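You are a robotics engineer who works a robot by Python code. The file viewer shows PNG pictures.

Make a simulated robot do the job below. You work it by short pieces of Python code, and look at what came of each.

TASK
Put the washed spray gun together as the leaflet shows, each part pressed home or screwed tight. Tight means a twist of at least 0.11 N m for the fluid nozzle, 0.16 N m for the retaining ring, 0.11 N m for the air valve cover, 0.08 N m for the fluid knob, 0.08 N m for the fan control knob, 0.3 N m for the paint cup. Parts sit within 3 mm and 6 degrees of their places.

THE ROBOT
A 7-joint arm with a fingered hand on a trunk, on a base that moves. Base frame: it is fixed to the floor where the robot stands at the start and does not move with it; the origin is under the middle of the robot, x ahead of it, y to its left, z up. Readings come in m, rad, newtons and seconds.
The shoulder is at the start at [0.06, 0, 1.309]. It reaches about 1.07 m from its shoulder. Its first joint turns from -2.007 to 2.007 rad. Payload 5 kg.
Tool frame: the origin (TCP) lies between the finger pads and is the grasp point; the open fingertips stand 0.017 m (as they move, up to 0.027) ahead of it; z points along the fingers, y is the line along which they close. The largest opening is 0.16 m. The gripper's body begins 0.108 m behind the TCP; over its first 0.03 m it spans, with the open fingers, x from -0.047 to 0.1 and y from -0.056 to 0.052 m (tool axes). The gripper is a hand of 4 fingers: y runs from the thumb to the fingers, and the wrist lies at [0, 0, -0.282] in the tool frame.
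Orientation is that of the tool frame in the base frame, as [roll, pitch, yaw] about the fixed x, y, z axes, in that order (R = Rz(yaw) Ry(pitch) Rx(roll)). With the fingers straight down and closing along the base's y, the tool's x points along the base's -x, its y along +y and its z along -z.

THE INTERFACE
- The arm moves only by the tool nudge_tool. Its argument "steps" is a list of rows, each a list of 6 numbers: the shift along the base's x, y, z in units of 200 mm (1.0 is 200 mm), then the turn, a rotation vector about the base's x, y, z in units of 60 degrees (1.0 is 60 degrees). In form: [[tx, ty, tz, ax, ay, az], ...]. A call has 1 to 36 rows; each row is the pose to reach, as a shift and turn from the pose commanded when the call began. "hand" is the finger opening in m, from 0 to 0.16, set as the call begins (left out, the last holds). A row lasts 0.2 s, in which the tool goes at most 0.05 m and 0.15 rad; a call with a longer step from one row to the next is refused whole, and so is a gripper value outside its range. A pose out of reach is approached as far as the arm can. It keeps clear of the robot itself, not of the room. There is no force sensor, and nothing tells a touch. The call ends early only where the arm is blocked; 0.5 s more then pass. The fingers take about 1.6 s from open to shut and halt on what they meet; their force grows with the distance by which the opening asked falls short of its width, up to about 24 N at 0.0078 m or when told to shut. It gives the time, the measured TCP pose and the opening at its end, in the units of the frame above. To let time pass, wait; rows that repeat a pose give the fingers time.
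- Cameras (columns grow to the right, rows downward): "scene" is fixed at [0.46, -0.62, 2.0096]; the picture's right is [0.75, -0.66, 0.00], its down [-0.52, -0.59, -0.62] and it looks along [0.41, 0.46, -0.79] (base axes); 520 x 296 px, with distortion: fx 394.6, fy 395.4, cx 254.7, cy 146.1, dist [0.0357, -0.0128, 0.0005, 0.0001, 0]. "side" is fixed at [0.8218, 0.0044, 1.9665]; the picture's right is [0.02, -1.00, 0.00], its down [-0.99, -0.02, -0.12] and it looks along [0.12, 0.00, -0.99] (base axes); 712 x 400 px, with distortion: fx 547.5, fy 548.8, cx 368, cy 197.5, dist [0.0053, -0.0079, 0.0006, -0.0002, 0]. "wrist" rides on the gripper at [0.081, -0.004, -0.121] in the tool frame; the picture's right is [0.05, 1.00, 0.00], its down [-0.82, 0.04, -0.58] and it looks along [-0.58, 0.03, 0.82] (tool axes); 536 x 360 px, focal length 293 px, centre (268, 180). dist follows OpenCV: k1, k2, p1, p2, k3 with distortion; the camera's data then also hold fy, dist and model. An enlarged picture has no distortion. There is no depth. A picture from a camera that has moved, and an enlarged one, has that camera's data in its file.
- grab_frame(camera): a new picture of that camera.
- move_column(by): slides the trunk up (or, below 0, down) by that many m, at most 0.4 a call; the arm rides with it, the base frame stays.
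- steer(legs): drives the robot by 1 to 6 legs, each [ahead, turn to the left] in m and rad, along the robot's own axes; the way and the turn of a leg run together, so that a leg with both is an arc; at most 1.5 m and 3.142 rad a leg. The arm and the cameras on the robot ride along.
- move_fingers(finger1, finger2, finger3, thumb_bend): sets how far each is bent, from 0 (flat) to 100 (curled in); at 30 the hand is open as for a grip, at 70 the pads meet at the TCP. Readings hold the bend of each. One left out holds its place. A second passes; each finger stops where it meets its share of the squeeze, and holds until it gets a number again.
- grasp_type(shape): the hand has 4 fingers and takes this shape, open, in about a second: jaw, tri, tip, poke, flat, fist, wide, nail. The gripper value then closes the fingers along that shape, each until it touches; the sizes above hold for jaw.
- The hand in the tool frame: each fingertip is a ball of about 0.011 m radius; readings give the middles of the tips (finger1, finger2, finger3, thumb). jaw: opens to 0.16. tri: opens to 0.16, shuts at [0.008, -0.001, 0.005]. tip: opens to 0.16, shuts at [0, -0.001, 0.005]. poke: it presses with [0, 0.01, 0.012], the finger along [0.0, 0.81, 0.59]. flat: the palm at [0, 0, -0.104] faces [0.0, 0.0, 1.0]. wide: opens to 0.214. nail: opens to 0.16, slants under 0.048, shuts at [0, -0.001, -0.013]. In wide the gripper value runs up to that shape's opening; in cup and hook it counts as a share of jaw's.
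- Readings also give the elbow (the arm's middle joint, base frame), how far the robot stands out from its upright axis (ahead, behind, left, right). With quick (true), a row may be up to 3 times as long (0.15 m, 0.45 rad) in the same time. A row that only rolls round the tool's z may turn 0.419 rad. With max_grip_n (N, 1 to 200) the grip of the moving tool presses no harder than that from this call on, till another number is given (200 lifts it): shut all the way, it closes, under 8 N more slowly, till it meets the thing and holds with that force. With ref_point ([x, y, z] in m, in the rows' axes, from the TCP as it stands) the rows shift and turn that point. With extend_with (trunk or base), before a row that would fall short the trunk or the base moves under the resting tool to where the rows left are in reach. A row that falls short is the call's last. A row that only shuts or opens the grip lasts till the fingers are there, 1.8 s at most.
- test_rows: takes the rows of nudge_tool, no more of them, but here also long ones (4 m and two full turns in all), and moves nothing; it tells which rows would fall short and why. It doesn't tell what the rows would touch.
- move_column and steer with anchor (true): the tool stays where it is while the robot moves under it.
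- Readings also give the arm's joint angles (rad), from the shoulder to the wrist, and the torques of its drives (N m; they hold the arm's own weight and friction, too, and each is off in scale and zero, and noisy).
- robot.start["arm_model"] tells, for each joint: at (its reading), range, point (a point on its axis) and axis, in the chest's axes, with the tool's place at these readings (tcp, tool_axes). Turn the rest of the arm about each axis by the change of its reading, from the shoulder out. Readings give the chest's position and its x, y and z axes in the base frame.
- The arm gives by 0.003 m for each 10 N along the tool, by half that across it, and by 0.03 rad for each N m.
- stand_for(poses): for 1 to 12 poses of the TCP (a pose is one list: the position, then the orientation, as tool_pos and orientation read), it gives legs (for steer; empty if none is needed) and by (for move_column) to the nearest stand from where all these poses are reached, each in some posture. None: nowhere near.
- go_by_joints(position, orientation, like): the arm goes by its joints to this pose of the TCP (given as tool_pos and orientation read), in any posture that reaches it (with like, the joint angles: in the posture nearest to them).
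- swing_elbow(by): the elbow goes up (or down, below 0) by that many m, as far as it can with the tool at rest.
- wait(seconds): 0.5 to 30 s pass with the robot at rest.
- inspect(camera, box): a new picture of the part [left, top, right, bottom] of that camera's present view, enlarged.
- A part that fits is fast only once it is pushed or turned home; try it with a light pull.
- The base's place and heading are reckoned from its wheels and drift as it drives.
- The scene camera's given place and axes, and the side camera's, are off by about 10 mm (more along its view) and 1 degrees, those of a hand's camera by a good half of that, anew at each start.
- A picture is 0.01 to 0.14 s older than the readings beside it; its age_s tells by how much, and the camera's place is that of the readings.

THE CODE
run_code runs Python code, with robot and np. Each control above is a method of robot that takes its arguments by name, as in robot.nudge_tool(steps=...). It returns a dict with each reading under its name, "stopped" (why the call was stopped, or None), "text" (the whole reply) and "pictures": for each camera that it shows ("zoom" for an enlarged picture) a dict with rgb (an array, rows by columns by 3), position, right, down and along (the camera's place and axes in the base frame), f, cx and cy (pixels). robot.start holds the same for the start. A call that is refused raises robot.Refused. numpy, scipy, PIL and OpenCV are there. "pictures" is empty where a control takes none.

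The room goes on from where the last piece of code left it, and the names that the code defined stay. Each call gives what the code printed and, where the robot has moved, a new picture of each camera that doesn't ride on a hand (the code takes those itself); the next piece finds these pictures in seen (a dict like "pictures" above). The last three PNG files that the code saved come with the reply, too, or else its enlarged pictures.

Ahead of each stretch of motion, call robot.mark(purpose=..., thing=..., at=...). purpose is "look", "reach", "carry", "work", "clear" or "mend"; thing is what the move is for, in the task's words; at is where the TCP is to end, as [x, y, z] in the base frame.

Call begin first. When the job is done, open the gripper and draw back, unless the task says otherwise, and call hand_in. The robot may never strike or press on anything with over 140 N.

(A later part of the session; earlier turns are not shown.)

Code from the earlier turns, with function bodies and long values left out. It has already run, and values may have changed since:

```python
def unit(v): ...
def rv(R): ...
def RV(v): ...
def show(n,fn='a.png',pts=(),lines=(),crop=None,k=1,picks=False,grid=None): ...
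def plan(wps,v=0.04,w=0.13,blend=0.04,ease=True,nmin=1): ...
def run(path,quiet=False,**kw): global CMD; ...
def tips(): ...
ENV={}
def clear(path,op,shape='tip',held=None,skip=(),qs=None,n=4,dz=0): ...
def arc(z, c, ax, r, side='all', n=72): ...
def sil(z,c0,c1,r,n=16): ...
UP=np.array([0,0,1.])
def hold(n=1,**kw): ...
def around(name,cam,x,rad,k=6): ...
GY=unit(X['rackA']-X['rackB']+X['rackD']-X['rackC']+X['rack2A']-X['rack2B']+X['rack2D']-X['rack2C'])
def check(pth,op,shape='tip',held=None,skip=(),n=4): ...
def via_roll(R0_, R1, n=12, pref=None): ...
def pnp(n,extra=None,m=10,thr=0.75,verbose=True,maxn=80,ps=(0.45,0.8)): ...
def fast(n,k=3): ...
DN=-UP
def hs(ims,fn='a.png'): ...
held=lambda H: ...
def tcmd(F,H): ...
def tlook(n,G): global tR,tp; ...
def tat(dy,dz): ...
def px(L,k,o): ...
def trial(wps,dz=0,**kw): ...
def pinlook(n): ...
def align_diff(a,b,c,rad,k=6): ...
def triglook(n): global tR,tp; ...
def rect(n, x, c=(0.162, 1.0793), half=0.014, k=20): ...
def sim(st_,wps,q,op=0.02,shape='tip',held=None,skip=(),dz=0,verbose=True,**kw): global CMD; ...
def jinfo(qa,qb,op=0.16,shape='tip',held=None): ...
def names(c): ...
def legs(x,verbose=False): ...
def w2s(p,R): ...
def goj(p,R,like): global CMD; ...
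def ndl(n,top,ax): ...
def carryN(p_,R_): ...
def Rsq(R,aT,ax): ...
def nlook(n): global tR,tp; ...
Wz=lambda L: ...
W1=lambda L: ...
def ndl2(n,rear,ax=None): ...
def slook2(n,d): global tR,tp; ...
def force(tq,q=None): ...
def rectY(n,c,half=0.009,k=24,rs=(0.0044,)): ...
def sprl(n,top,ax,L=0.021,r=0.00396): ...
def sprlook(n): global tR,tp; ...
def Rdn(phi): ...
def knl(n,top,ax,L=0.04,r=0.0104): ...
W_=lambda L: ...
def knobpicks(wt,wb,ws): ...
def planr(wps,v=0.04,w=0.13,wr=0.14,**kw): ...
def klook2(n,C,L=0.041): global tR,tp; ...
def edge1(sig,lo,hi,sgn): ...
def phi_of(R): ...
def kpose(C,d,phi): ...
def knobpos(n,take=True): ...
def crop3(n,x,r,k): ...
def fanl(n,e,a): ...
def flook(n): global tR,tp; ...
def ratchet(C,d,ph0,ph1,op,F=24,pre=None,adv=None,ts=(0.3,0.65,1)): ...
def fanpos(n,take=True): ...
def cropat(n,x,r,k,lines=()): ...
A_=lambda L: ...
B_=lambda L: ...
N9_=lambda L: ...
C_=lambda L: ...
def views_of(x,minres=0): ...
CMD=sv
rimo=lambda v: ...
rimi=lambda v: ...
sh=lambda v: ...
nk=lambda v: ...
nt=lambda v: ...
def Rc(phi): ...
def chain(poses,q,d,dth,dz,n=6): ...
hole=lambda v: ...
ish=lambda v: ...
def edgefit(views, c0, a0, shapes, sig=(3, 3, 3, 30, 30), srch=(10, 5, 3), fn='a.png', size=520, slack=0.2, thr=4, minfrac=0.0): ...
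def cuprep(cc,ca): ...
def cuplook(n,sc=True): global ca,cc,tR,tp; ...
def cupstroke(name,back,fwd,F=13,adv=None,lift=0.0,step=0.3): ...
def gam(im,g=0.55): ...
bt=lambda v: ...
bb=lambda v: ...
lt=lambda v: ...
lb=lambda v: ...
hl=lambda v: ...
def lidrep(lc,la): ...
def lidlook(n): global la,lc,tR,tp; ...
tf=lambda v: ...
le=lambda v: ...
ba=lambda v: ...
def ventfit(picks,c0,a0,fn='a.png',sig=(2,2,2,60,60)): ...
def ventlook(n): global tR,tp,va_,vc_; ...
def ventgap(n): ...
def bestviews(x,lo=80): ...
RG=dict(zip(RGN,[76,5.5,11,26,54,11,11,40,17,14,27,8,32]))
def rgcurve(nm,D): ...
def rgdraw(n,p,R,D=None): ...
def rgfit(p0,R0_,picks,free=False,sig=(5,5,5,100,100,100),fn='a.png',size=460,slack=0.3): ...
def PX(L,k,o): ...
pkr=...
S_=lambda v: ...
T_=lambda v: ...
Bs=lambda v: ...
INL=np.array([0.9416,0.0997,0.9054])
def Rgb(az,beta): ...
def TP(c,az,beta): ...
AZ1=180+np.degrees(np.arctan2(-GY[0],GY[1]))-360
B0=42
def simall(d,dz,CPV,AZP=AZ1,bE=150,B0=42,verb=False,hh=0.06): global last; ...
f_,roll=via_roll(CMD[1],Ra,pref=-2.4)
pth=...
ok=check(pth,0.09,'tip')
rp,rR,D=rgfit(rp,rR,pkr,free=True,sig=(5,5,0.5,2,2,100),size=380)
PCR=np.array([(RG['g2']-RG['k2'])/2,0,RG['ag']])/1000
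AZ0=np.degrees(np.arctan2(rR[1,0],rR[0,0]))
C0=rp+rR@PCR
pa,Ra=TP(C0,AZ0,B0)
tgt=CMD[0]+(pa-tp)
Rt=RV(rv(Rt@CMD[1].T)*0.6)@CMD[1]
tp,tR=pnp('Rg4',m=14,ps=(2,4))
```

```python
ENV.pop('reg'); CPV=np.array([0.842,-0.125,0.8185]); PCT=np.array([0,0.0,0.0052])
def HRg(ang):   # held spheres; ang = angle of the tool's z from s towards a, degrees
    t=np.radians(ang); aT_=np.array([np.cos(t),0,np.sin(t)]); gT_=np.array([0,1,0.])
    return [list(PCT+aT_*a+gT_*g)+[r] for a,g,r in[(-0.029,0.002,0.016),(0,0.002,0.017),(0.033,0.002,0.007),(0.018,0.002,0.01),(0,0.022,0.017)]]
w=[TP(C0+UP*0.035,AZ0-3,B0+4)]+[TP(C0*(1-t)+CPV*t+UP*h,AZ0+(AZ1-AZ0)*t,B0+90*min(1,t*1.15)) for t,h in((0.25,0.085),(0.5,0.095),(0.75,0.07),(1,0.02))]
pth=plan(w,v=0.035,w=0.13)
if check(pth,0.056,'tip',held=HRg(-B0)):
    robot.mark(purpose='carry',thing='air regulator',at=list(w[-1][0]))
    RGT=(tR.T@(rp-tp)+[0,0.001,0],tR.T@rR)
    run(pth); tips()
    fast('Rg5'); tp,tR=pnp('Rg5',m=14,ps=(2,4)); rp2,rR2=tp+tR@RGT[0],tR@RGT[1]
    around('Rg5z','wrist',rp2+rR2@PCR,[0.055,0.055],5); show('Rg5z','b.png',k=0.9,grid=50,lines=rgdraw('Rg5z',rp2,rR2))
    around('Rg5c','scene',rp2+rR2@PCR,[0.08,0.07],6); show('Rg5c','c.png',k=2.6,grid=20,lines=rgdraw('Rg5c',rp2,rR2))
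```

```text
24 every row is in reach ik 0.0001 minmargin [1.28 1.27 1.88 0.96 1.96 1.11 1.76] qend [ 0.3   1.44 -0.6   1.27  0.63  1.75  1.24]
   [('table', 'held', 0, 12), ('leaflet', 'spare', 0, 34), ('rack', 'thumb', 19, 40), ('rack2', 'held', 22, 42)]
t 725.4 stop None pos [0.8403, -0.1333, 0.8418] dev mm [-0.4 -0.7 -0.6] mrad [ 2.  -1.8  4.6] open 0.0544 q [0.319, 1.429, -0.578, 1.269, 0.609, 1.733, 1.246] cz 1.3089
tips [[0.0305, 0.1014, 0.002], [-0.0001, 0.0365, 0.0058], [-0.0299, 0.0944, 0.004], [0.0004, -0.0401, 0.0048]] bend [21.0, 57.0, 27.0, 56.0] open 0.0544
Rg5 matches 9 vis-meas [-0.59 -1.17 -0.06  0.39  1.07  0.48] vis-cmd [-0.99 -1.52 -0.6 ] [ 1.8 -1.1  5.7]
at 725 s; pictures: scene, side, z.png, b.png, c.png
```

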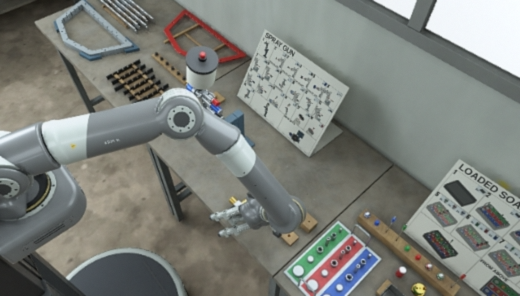

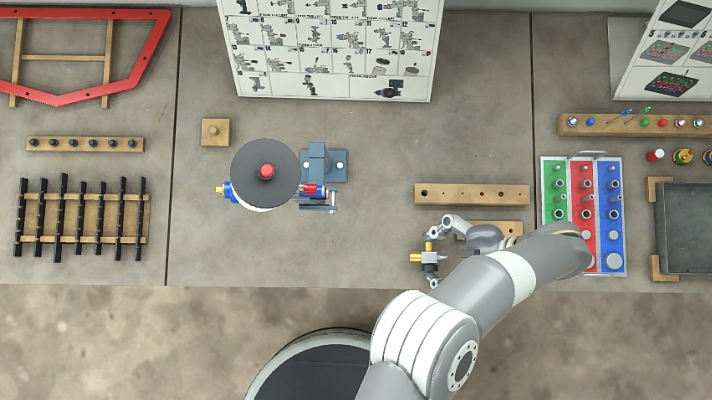

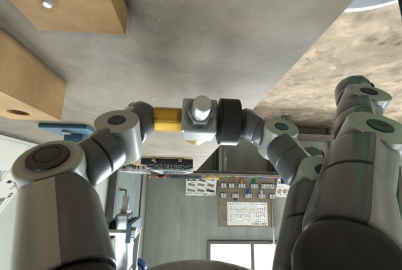

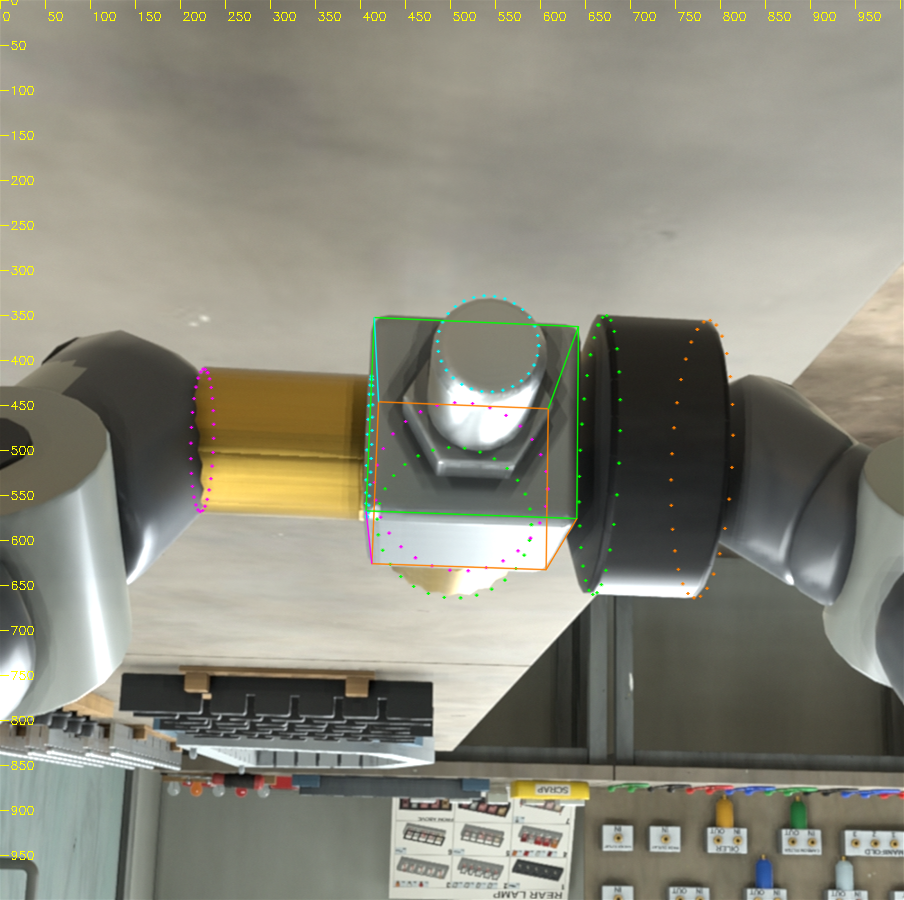

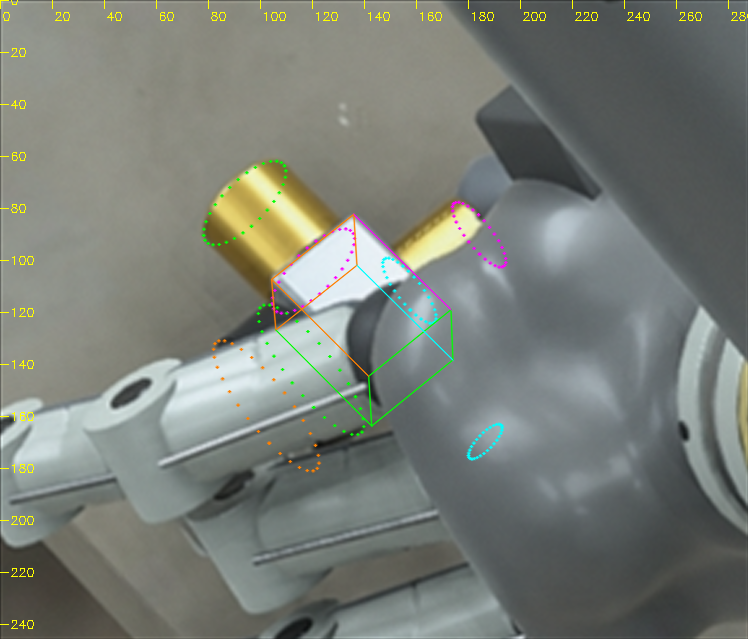

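```python
CPV=np.array([0.842,-0.130,0.8191])
pA=plan([TP(CPV+UP*0.008,AZ1,131),TP(CPV,AZ1,126),TP(CPV,AZ1,95)],v=0.008,w=0.1,blend=0.004)
sv=CMD; CMD=list(pA[-1]); pB=plan([TP(CPV,AZ1,72),TP(CPV,AZ1,50)],v=0.008,w=0.1); CMD=sv
if check(pA+pB,0.056,'tip',held=[[0,0,0,0.001]],n=5):
    robot.mark(purpose='work',thing='air regulator',at=list(pB[-1][0]))
    tq0=np.array(last['joint torques'])
    run(pA); tips(); print(last['joint torques'])
    fast('Rg6'); tp,tR=pnp('Rg6',m=14,ps=(2,4))
    def rgpose(ang):  # pose of the regulator from the tool, turned by ang degrees about the pinch
        c=RGT[0]+RGT[1]@PCR; Q=RV(RGT[1][:,0]*np.radians(ang)); Rr=Q@RGT[1]; return tp+tR@(c-Rr@PCR),tR@Rr
    for sg in(1,-1): print(sg,rgpose(sg*27)[1][:,2])
    sg=1 if rgpose(27)[1][2,2]<rgpose(-27)[1][2,2] else -1
    rp2,rR2=rgpose(sg*27)
    around('Rg6z','wrist',rp2+rR2@PCR,[0.055,0.055],5); show('Rg6z','b.png',k=0.9,grid=50,lines=rgdraw('Rg6z',rp2,rR2))
```

```text
20 every row is in reach ik 0.0001 minmargin [1.09 0.96 1.51 0.73 1.63 1.14 0.67] qend [-0.86  1.75 -1.05  1.8   1.08  0.68  2.34]
   [('table', 'thumb', 6, 7), ('cover_in', 'arm', 19, 17), ('fluid_in', 'arm', 19, 20), ('handle2', 'arm', 19, 23), ('lowb', 'arm', 19, 25)]
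t 727.9 stop None pos [0.839, -0.1361, 0.8242] dev mm [-1.6 -1.6 -0.1] mrad [ 0.8 -4.4  1.8] open 0.051 q [-0.195, 1.337, -0.829, 1.721, 1.098, 1.061, 1.468] cz 1.3064
tips [[0.0305, 0.1014, 0.002], [0.0002, 0.0339, 0.0053], [-0.0299, 0.0944, 0.004], [0.0007, -0.0384, 0.0044]] bend [21.0, 59.0, 27.0, 57.0] open 0.051
[0.58, -26.97, -13.03, -1.32, -0.31, -0.01, -0.16]
Rg6 matches 51 vis-meas [ 0.85  0.31  0.35  1.46  0.14 -1.66] vis-cmd [-0.82 -1.97  0.72] [ 1.7 -4.1  0.6]
1 [ 0.0021 -0.4363  0.8998]
-1 [ 0.0062 -0.9844  0.1759]
at 728 s; pictures: scene, side, z.png, b.png
```

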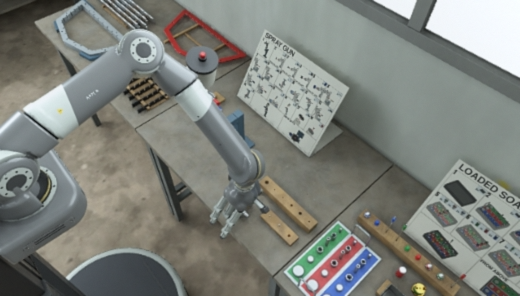

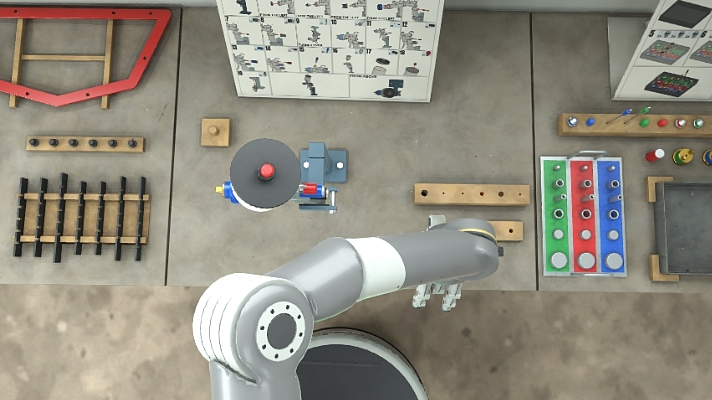

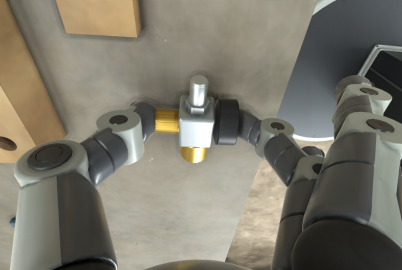

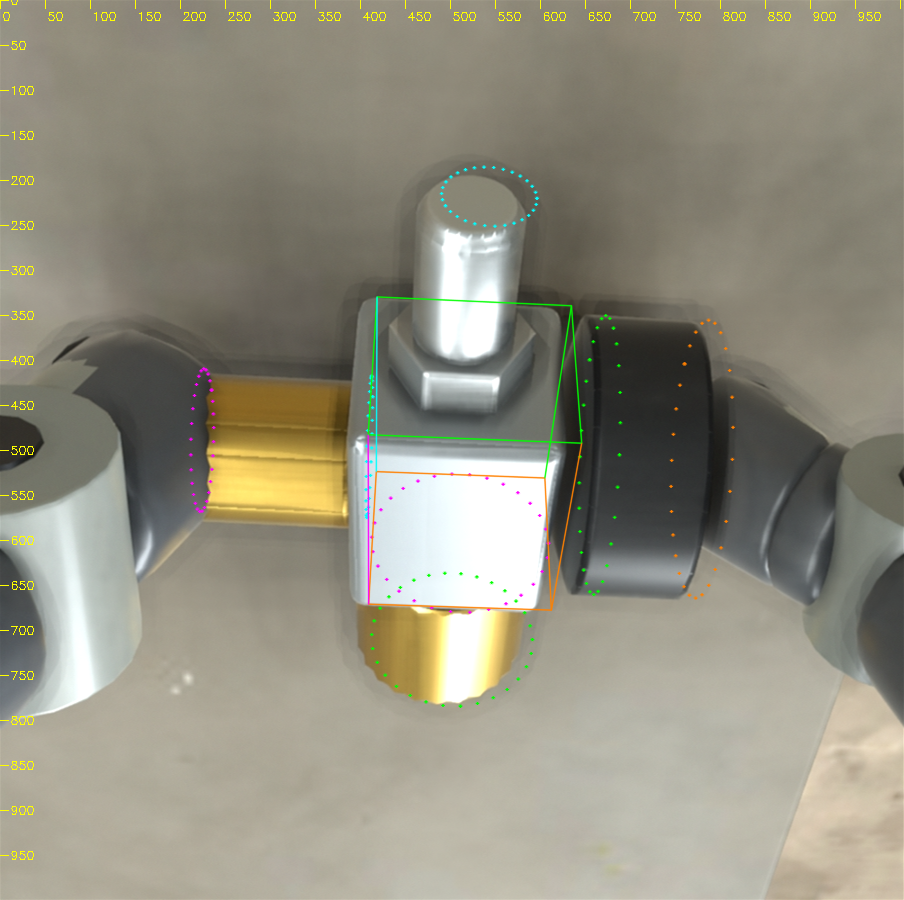

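```python
hs([gam(show(n,None,crop=(60,330,460,680),k=2,grid=50),0.6) for n in('Rg5z','Rg6z')],'a.png')
around('Rg6c','scene',rp2+rR2@PCR,[0.07,0.06],6); show('Rg6c','c.png',k=3.5,grid=20)
hs([gam(show(n,None,crop=(620,330,1000,680),k=2,grid=50),0.6) for n in('Rg5z','Rg6z')],'b.png')
```

```text
at 728 s; pictures: a.png, c.png, b.png
```

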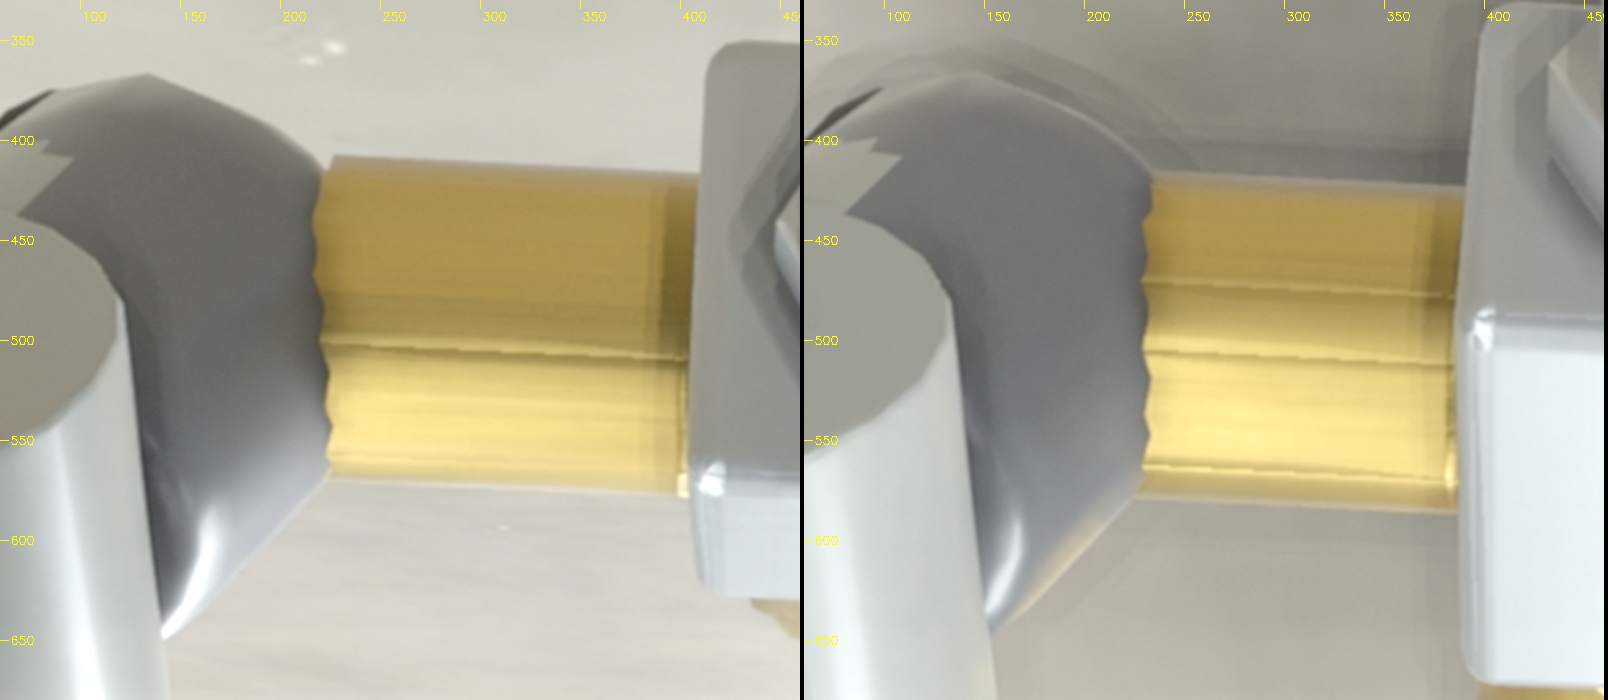

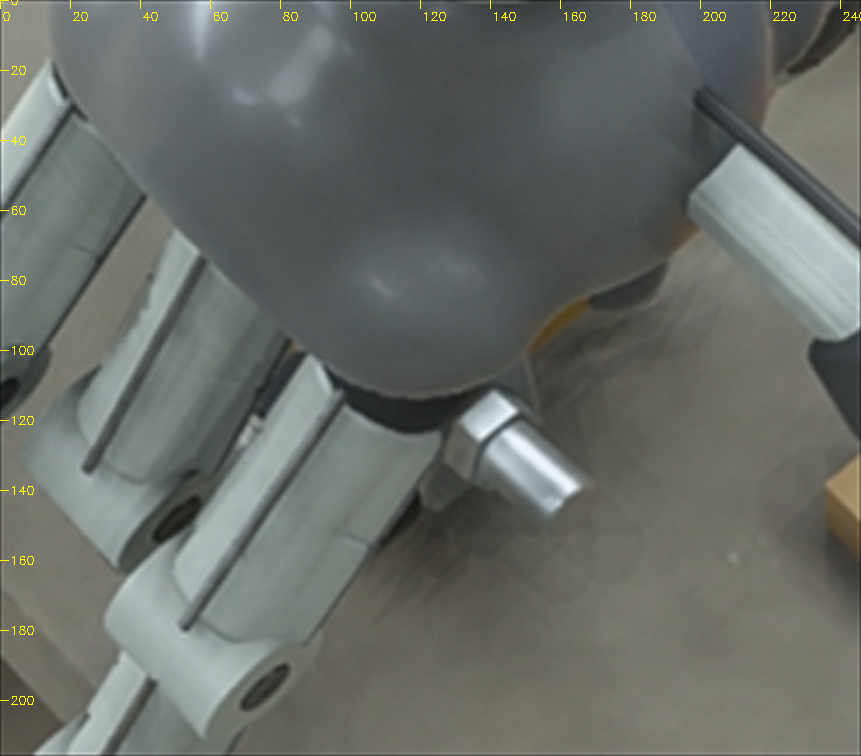

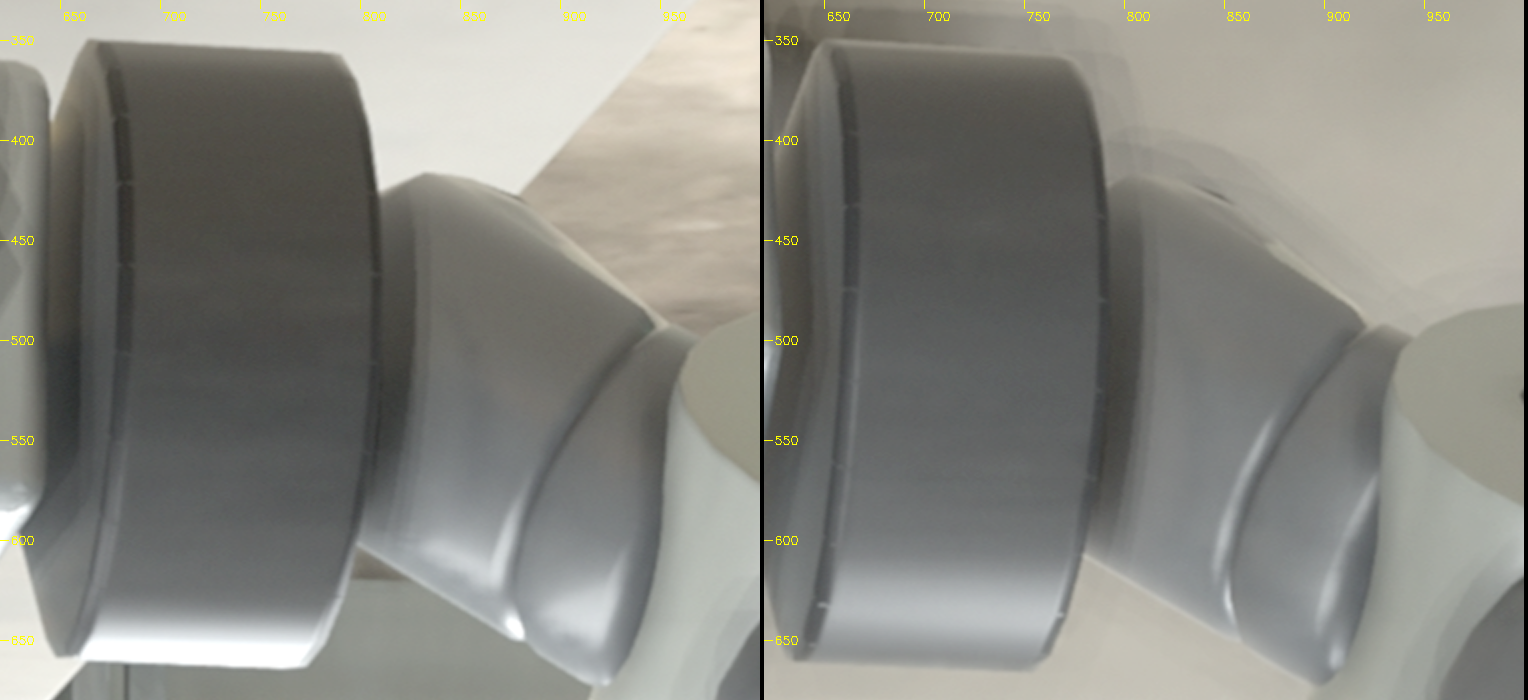

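```python
run(pB); tips(); print(last['joint torques'])
fast('Rg7'); tp,tR=pnp('Rg7',m=14,ps=(2,4))
RGT=(RGT[0]+[0,-0.0022,0],RGT[1]); rp2,rR2=rgpose(sg*71); print(rR2[:,2])
around('Rg7z','wrist',rp2+rR2@PCR,[0.055,0.06],5); show('Rg7z','b.png',k=0.9,grid=50,lines=rgdraw('Rg7z',rp2,rR2))
around('Rg7c','scene',rp2+rR2@PCR,[0.07,0.06],6); show('Rg7c','c.png',k=3.5,grid=20,lines=rgdraw('Rg7c',rp2,rR2))
```

```text
t 730.5 stop None pos [0.8402, -0.1322, 0.8231] dev mm [-0.4 -1.4  0. ] mrad [3.1 3.6 1.2] open 0.0507 q [-0.864, 1.745, -1.059, 1.806, 1.1, 0.688, 2.304] cz 1.3065
tips [[0.0305, 0.1014, 0.002], [0.0004, 0.0341, 0.0058], [-0.0296, 0.0962, 0.003], [-0.0005, -0.0377, 0.0039]] bend [21.0, 58.0, 25.0, 57.0] open 0.0507
[0.56, -21.78, -15.78, 4.35, -0.69, -0.81, -0.21]
Rg7 matches 14 vis-meas [ 0.53  0.48  0.56 -0.01 -2.1   0.37] vis-cmd [ 0.04 -1.    1.02] [3.2 1.6 1.9]
[ 0.0061 -0.9815  0.1915]
at 731 s; pictures: scene, side, z.png, b.png, c.png
```

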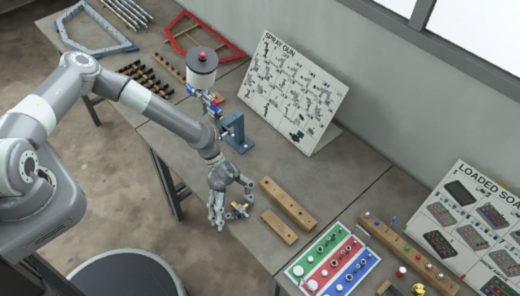

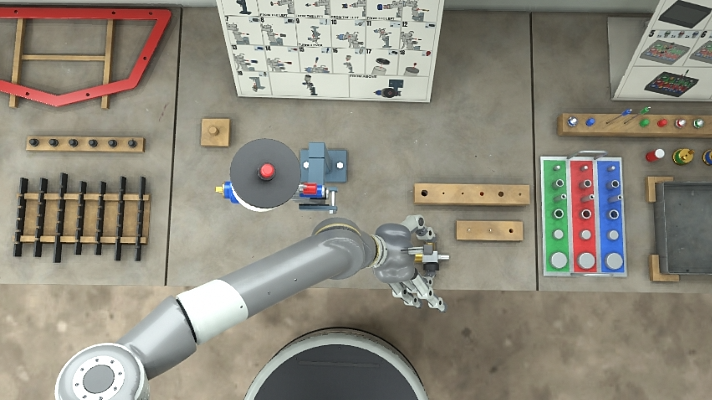

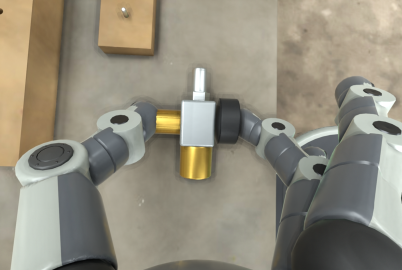

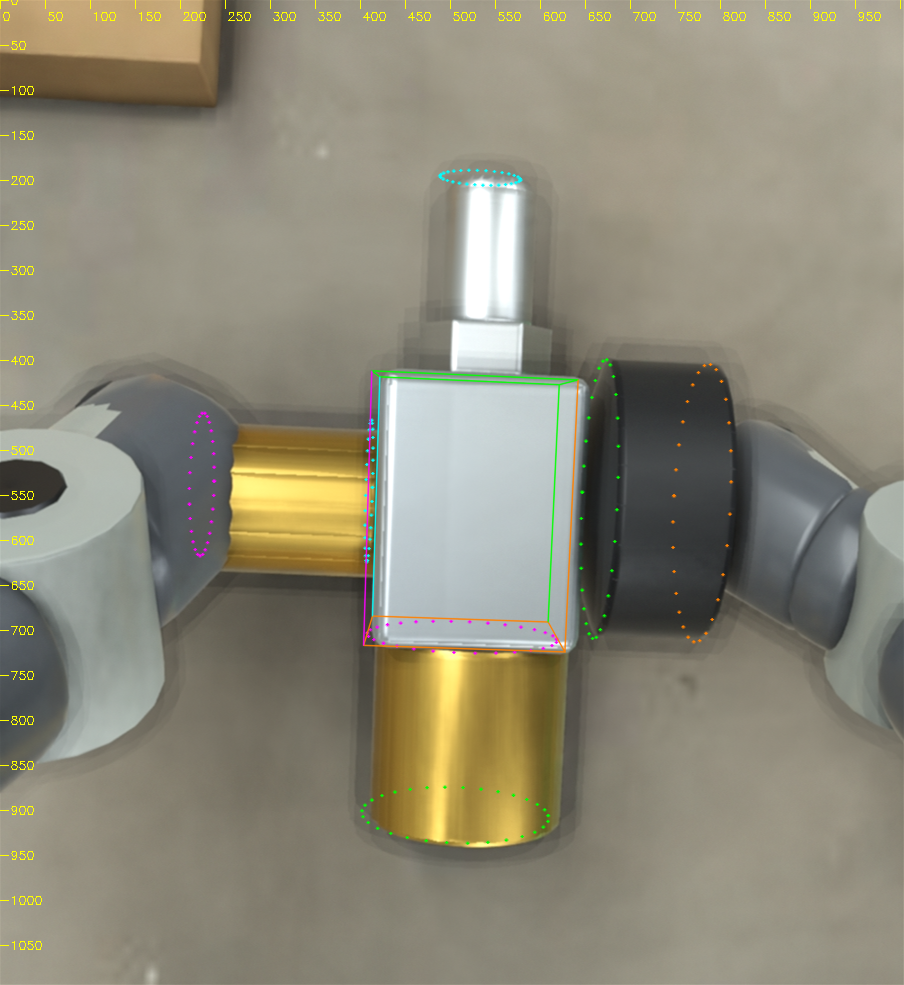

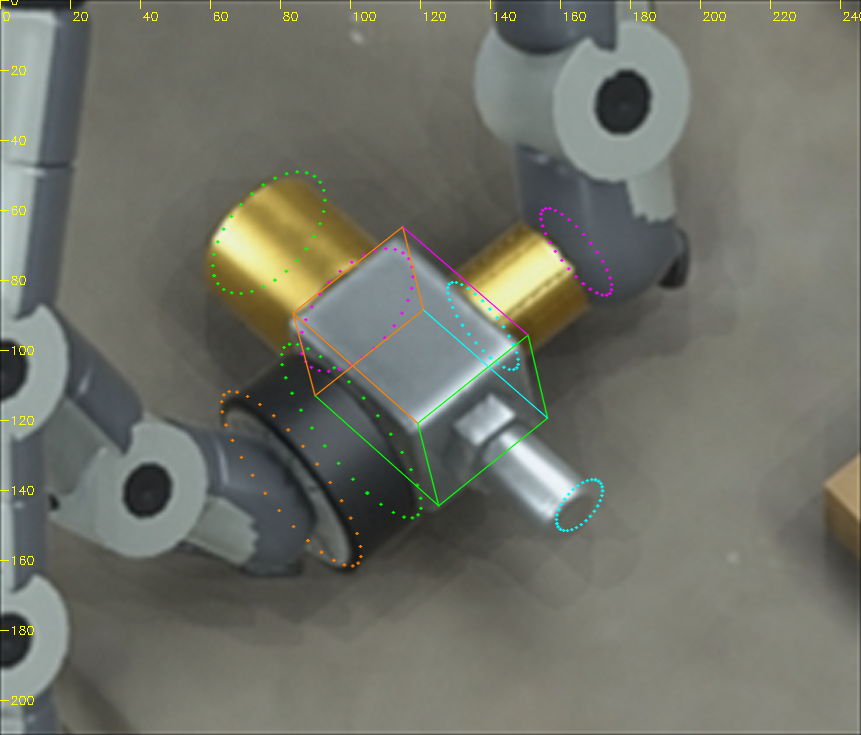

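```python
hold(1,hand=0.04,max_grip_n=22); tips()
fast('Rg8'); tp,tR=pnp('Rg8',m=14,ps=(2,4))
around('Rg8z','wrist',rp2+rR2@PCR,[0.055,0.06],5); show('Rg8z','b.png',k=1.3,crop=(150,130,900,1000),grid=50)
around('Rg8c','scene',rp2+rR2@PCR,[0.05,0.045],6); around('Rg8s','side',rp2+rR2@PCR,[0.055,0.05],6)
hs([show('Rg8c',None,k=4.5,grid=20),show('Rg8s',None,k=2.8,grid=20)],'c.png')
```

```text
t 731.3 stop None pos [0.8401, -0.1321, 0.8229] dev mm [-0.5 -1.3 -0.2] mrad [5.1 3.6 1.2] open 0.0489 q [-0.864, 1.745, -1.059, 1.806, 1.1, 0.688, 2.304] cz 1.3065
tips [[0.0301, 0.0974, 0.0028], [0.001, 0.0341, 0.0053], [-0.0301, 0.0958, 0.0043], [0.0003, -0.0372, 0.0041]] bend [25.0, 59.0, 26.0, 57.0] open 0.0489
Rg8 matches 13 vis-meas [ 0.48  0.5   0.54 -1.46 -2.78  0.31] vis-cmd [-0.12 -0.83  0.79] [3.1 1.1 1.7]
at 731 s; pictures: scene, side, z.png, b.png, c.png
```

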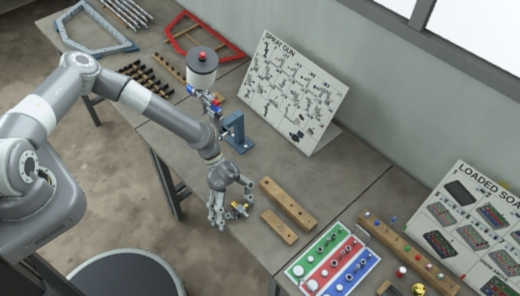

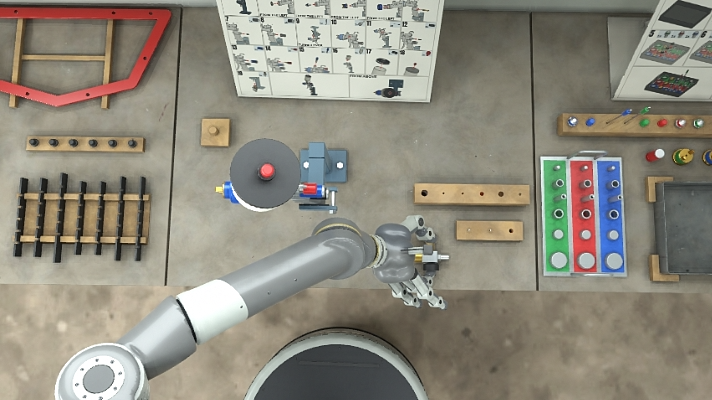

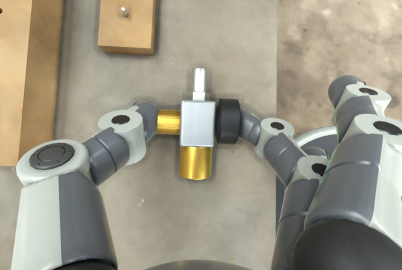

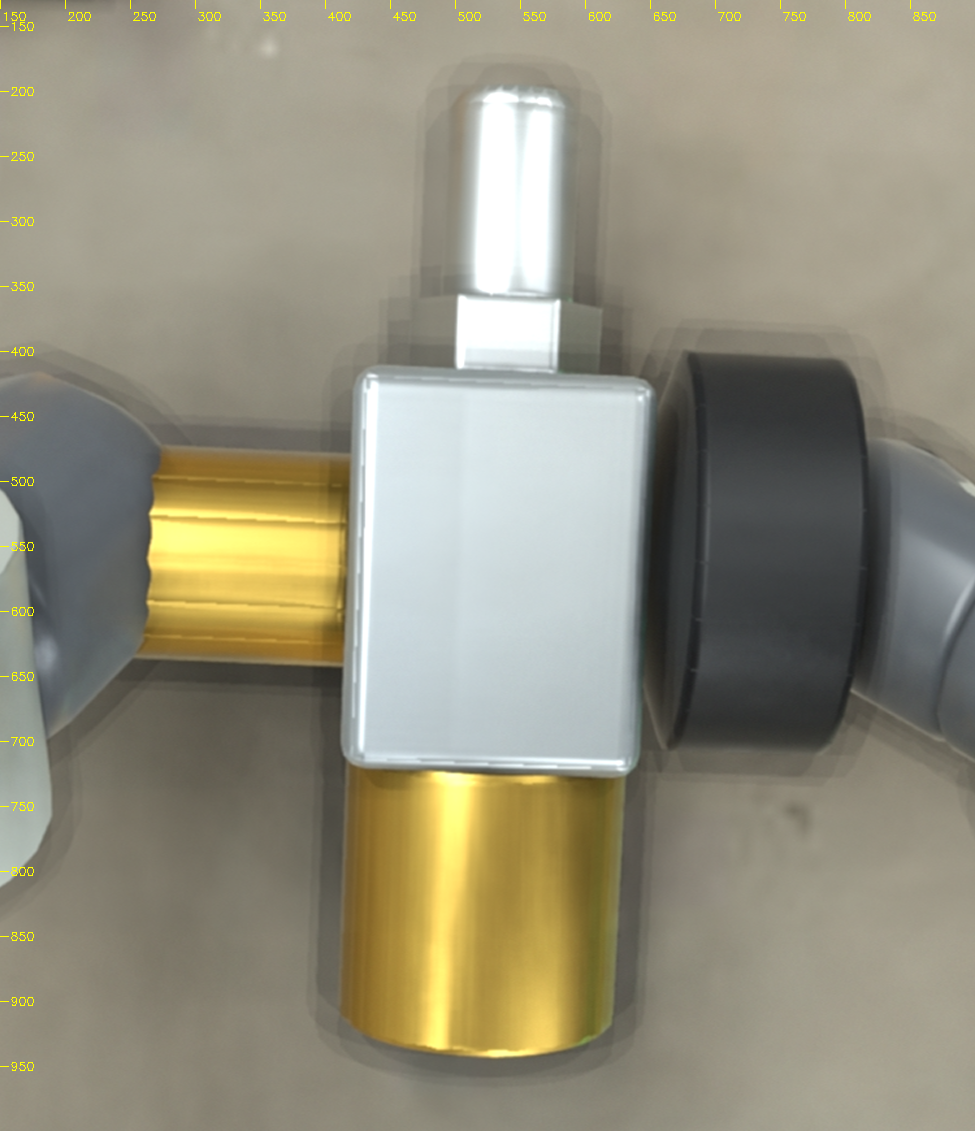

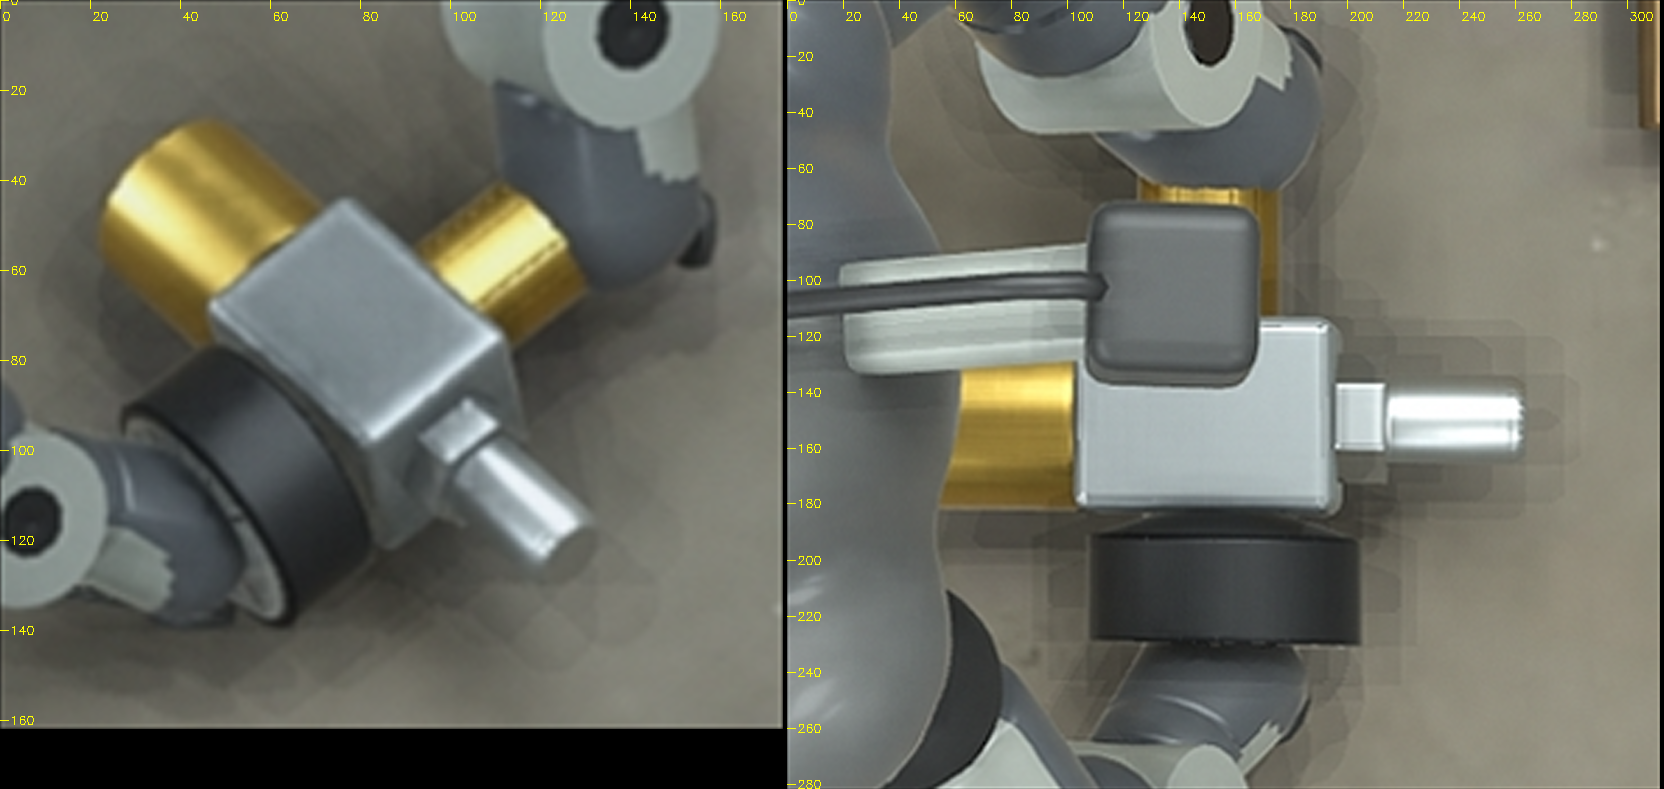

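```python
def sil_rg(nm): return nm
pk8={'Rg8z':(1,PX([(('e',-1,-1),[(356,400),(344,740)]),(('e',1,-1),[(654,405),(638,750)]),((-1,-1,1),[(361,369)]),((1,-1,1),[(652,381)]),((-1,-1,-1),[(346,765)]),((1,-1,-1),[(634,773)]),('cb',[(480,1057),(380,1044),(580,1046),(341,1010),(614,1020)]),('nt',[(515,85)]),('gf',[(867,540),(840,360),(820,749),(856,680)]),('gb',[(690,351),(670,749),(703,540)]),('kb',[(350,453),(345,666)])],1.3,(150,130))),
 'Rg8c':(4.5,[((-1,-1,-1),[(346,198)]),((1,-1,-1),[(209,303)]),((1,-1,1),[(366,441)]),((-1,-1,1),[(503,335)]),((1,1,1),[(388,549)]),('cb',[(100,235),(130,170),(205,119)]),('gf',[(121,413),(286,628),(222,492)]),('gb',[(215,346),(370,550)]),('nt',[(540,567),(596,535)])]),
 'Rg8s':(2.8,[((-1,-1,1),[(1333-787,320)]),((1,-1,1),[(1333-787,510)]),((1,-1,-1),[(1078-787,508)]),('gf',[(1091-787,638),(1360-787,643)]),('gb',[(1091-787,535),(1361-787,539)]),('nt',[(1526-787,428)])])}
rp2,rR2=rgfit(rp2,rR2,pk8,sig=(3,3,3,60,60,60),size=520,slack=0.4)
RGT=(tR.T@(rp2-tp),tR.T@rR2); print('mouth in tool',RGT[0]*1000,'centre',(RGT[0]+RGT[1]@PCR)*1000,'\n',RGT[1].round(3))
GXm=-unit(np.cross(GY,UP)); RF_=np.c_[GXm,np.cross(DN,GXm),DN]; print(RF_.round(3))
def rgtool(mouth,Rr=None):
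    R=(RF_ if Rr is None else Rr)@RGT[1].T; return (np.array(mouth)-R@RGT[0],R)
pI,RI=rgtool(INL-UP*0.006); print('pitch',np.degrees(np.arcsin(-RI[2,2])))
HR=[list(RGT[0]+RGT[1]@np.array(c)/1000)+[r] for c,r in[((0,0,10),0.0155),((0,0,40),0.017),((0,0,72),0.007),((0,0,58),0.01),((22,0,40),0.017)]]
f_,roll=via_roll(CMD[1],RI)
pth=plan([(CMD[0]+[0,-0.004,0.025],f_(0.08)),([0.86,-0.09,0.885],f_(0.55)),(pI+[-0.045,-0.055,0.012],f_(1)),(pI+[-0.01,-0.012,0],RI),(pI,RI)],v=0.03,w=0.13,blend=0.025)
check(pth,0.05,'tip',held=HR,n=6); print(clear(pth[2:],0.05,'tip',HR,n=4)); print(clear([rgtool(INL+UP*0.02)],0.07,'tip',n=4))
```

```text
p [840.8  -90.81 813.62] g [-1.    -0.014 -0.003] a [ 0.013 -0.988  0.155] sd [0.18 0.18 0.21 3.84 4.37 1.97] slack [-0.02  0.06 -0.36  0.73  0.16 -0.18] rms 1.49 max 4.6
mouth in tool [-34.7422   1.2998 -15.5868] centre [-0.2949 -1.2112  4.972 ] 
 [[ 0.001 -0.514  0.858]
 [ 0.999 -0.028 -0.018]
 [ 0.034  0.857  0.513]]
[[-1.    -0.007 -0.   ]
 [-0.007  1.    -0.   ]
 [ 0.     0.    -1.   ]]
pitch 30.895571604145477
18 every row is in reach ik 0.0001 minmargin [1.14 1.03 1.52 0.7  1.71 1.   0.79] qend [ 0.13  1.47 -0.38  1.17  0.73  1.84  1.42]
   [('inlet', 'held', 17, 0), ('table', 'held', 0, 12), ('rack', 'cam', 15, 15), ('post', 'thumb', 17, 20), ('handle', 'held', 15, 23), ('fluid_in', 'arm', 0, 23)]
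[('inlet', 'held', 15, 0), ('rack', 'cam', 13, 15), ('post', 'thumb', 15, 20), ('table', 'held', 15, 20)]
[('post', 'thumb', 0, 11), ('clampbolt', 'f3', 0, 23), ('clamp', 'f2', 0, 25), ('beam', 'thumb', 0, 25)]
at 731 s; pictures: scene, side, a.png
```

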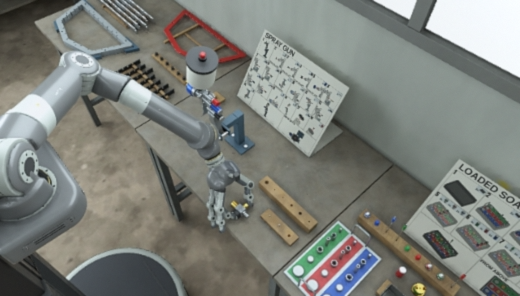

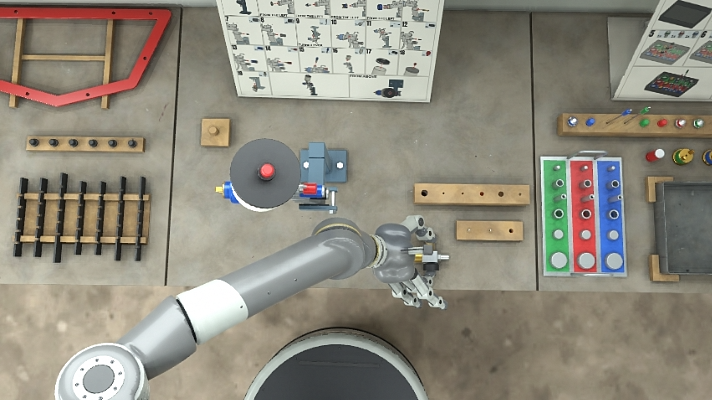

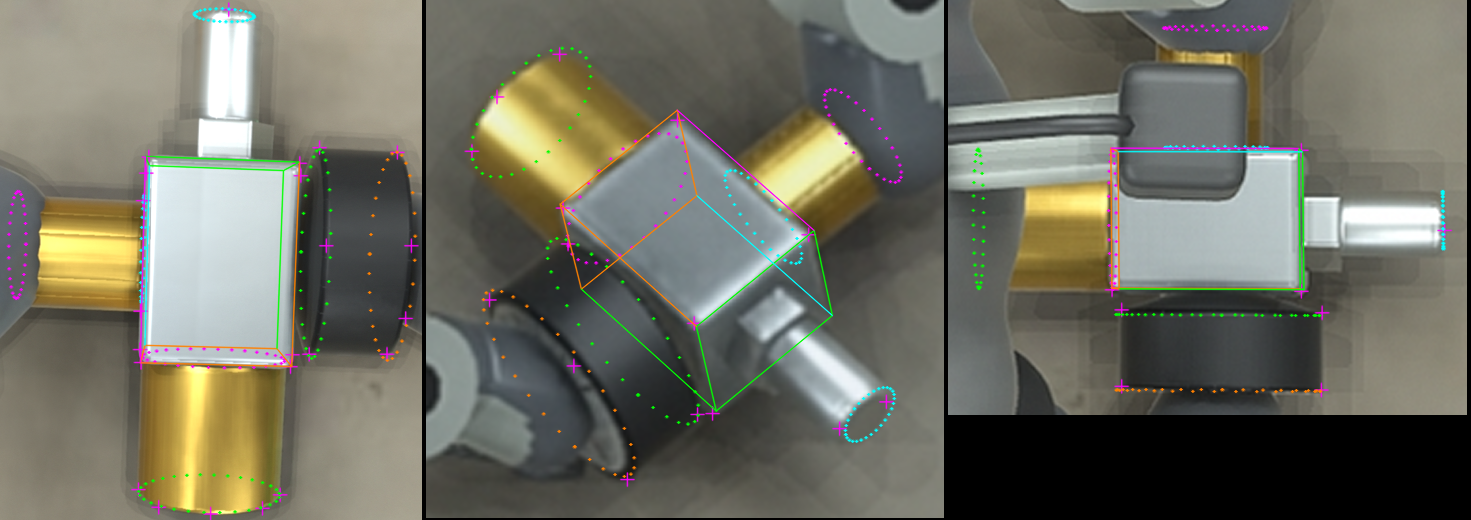

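```python
robot.mark(purpose='carry',thing='air regulator',at=list(pI))
run(pth); tips(); tq0=np.array(last['joint torques']); print(tq0)
def reglook(n,m=14):
    global tp,tR,rp2,rR2
    fast(n); tp,tR=pnp(n,m=m,ps=(1.5,2)); rp2,rR2=tp+tR@RGT[0],tR@RGT[1]
    around(n+'z','wrist',INL-UP*0.025,[0.04,0.065],6); m_=n+'z'
    il=[arc(m_,INL,UP,0.0039,n=40)]+sil(m_,INL+UP*0.0025,INL+UP*0.02,0.0054,n=26)
    show(m_,'a.png',k=0.8,grid=50,lines=rgdraw(m_,rp2,rR2)+il)
    around(n+'c','scene',INL-UP*0.025,[0.06,0.06],6); around(n+'s','side',INL-UP*0.04,[0.06,0.07],6)
    hs([show(n+'c',None,k=3.5,grid=20,lines=rgdraw(n+'c',rp2,rR2)),show(n+'s',None,k=1.8,grid=20,lines=rgdraw(n+'s',rp2,rR2))],'b.png')
    print('mouth-inlet',((rp2-INL)*1000).round(2),'tilt',(rv(rR2@RF_.T)*1000).round(1))
reglook('Rg9')
```

```text
t 735.5 stop None pos [0.9429, 0.0882, 0.8611] dev mm [ 0.  -2.  -0.5] mrad [-2.2 -3.3  0.2] open 0.0486 q [0.124, 1.47, -0.386, 1.178, 0.738, 1.838, 1.412] cz 1.3065
tips [[0.0296, 0.0955, 0.0041], [0.001, 0.0341, 0.0053], [-0.0298, 0.0951, 0.0045], [0.0003, -0.0372, 0.0041]] bend [26.0, 59.0, 26.0, 58.0] open 0.0486
[  0.88 -32.64  -5.19  -6.07   0.78   1.56  -0.06]
Rg9 matches 1 vis-meas [0. 0. 0. 0. 0. 0.] vis-cmd [ 0.38 -2.42 -0.58] [-1.3 -3.9 -0.5]
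mouth-inlet [ 0.23 -2.36 -6.59] tilt [-1.3 -3.9 -0.5]
at 736 s; pictures: scene, side, z.png, a.png, b.png
```

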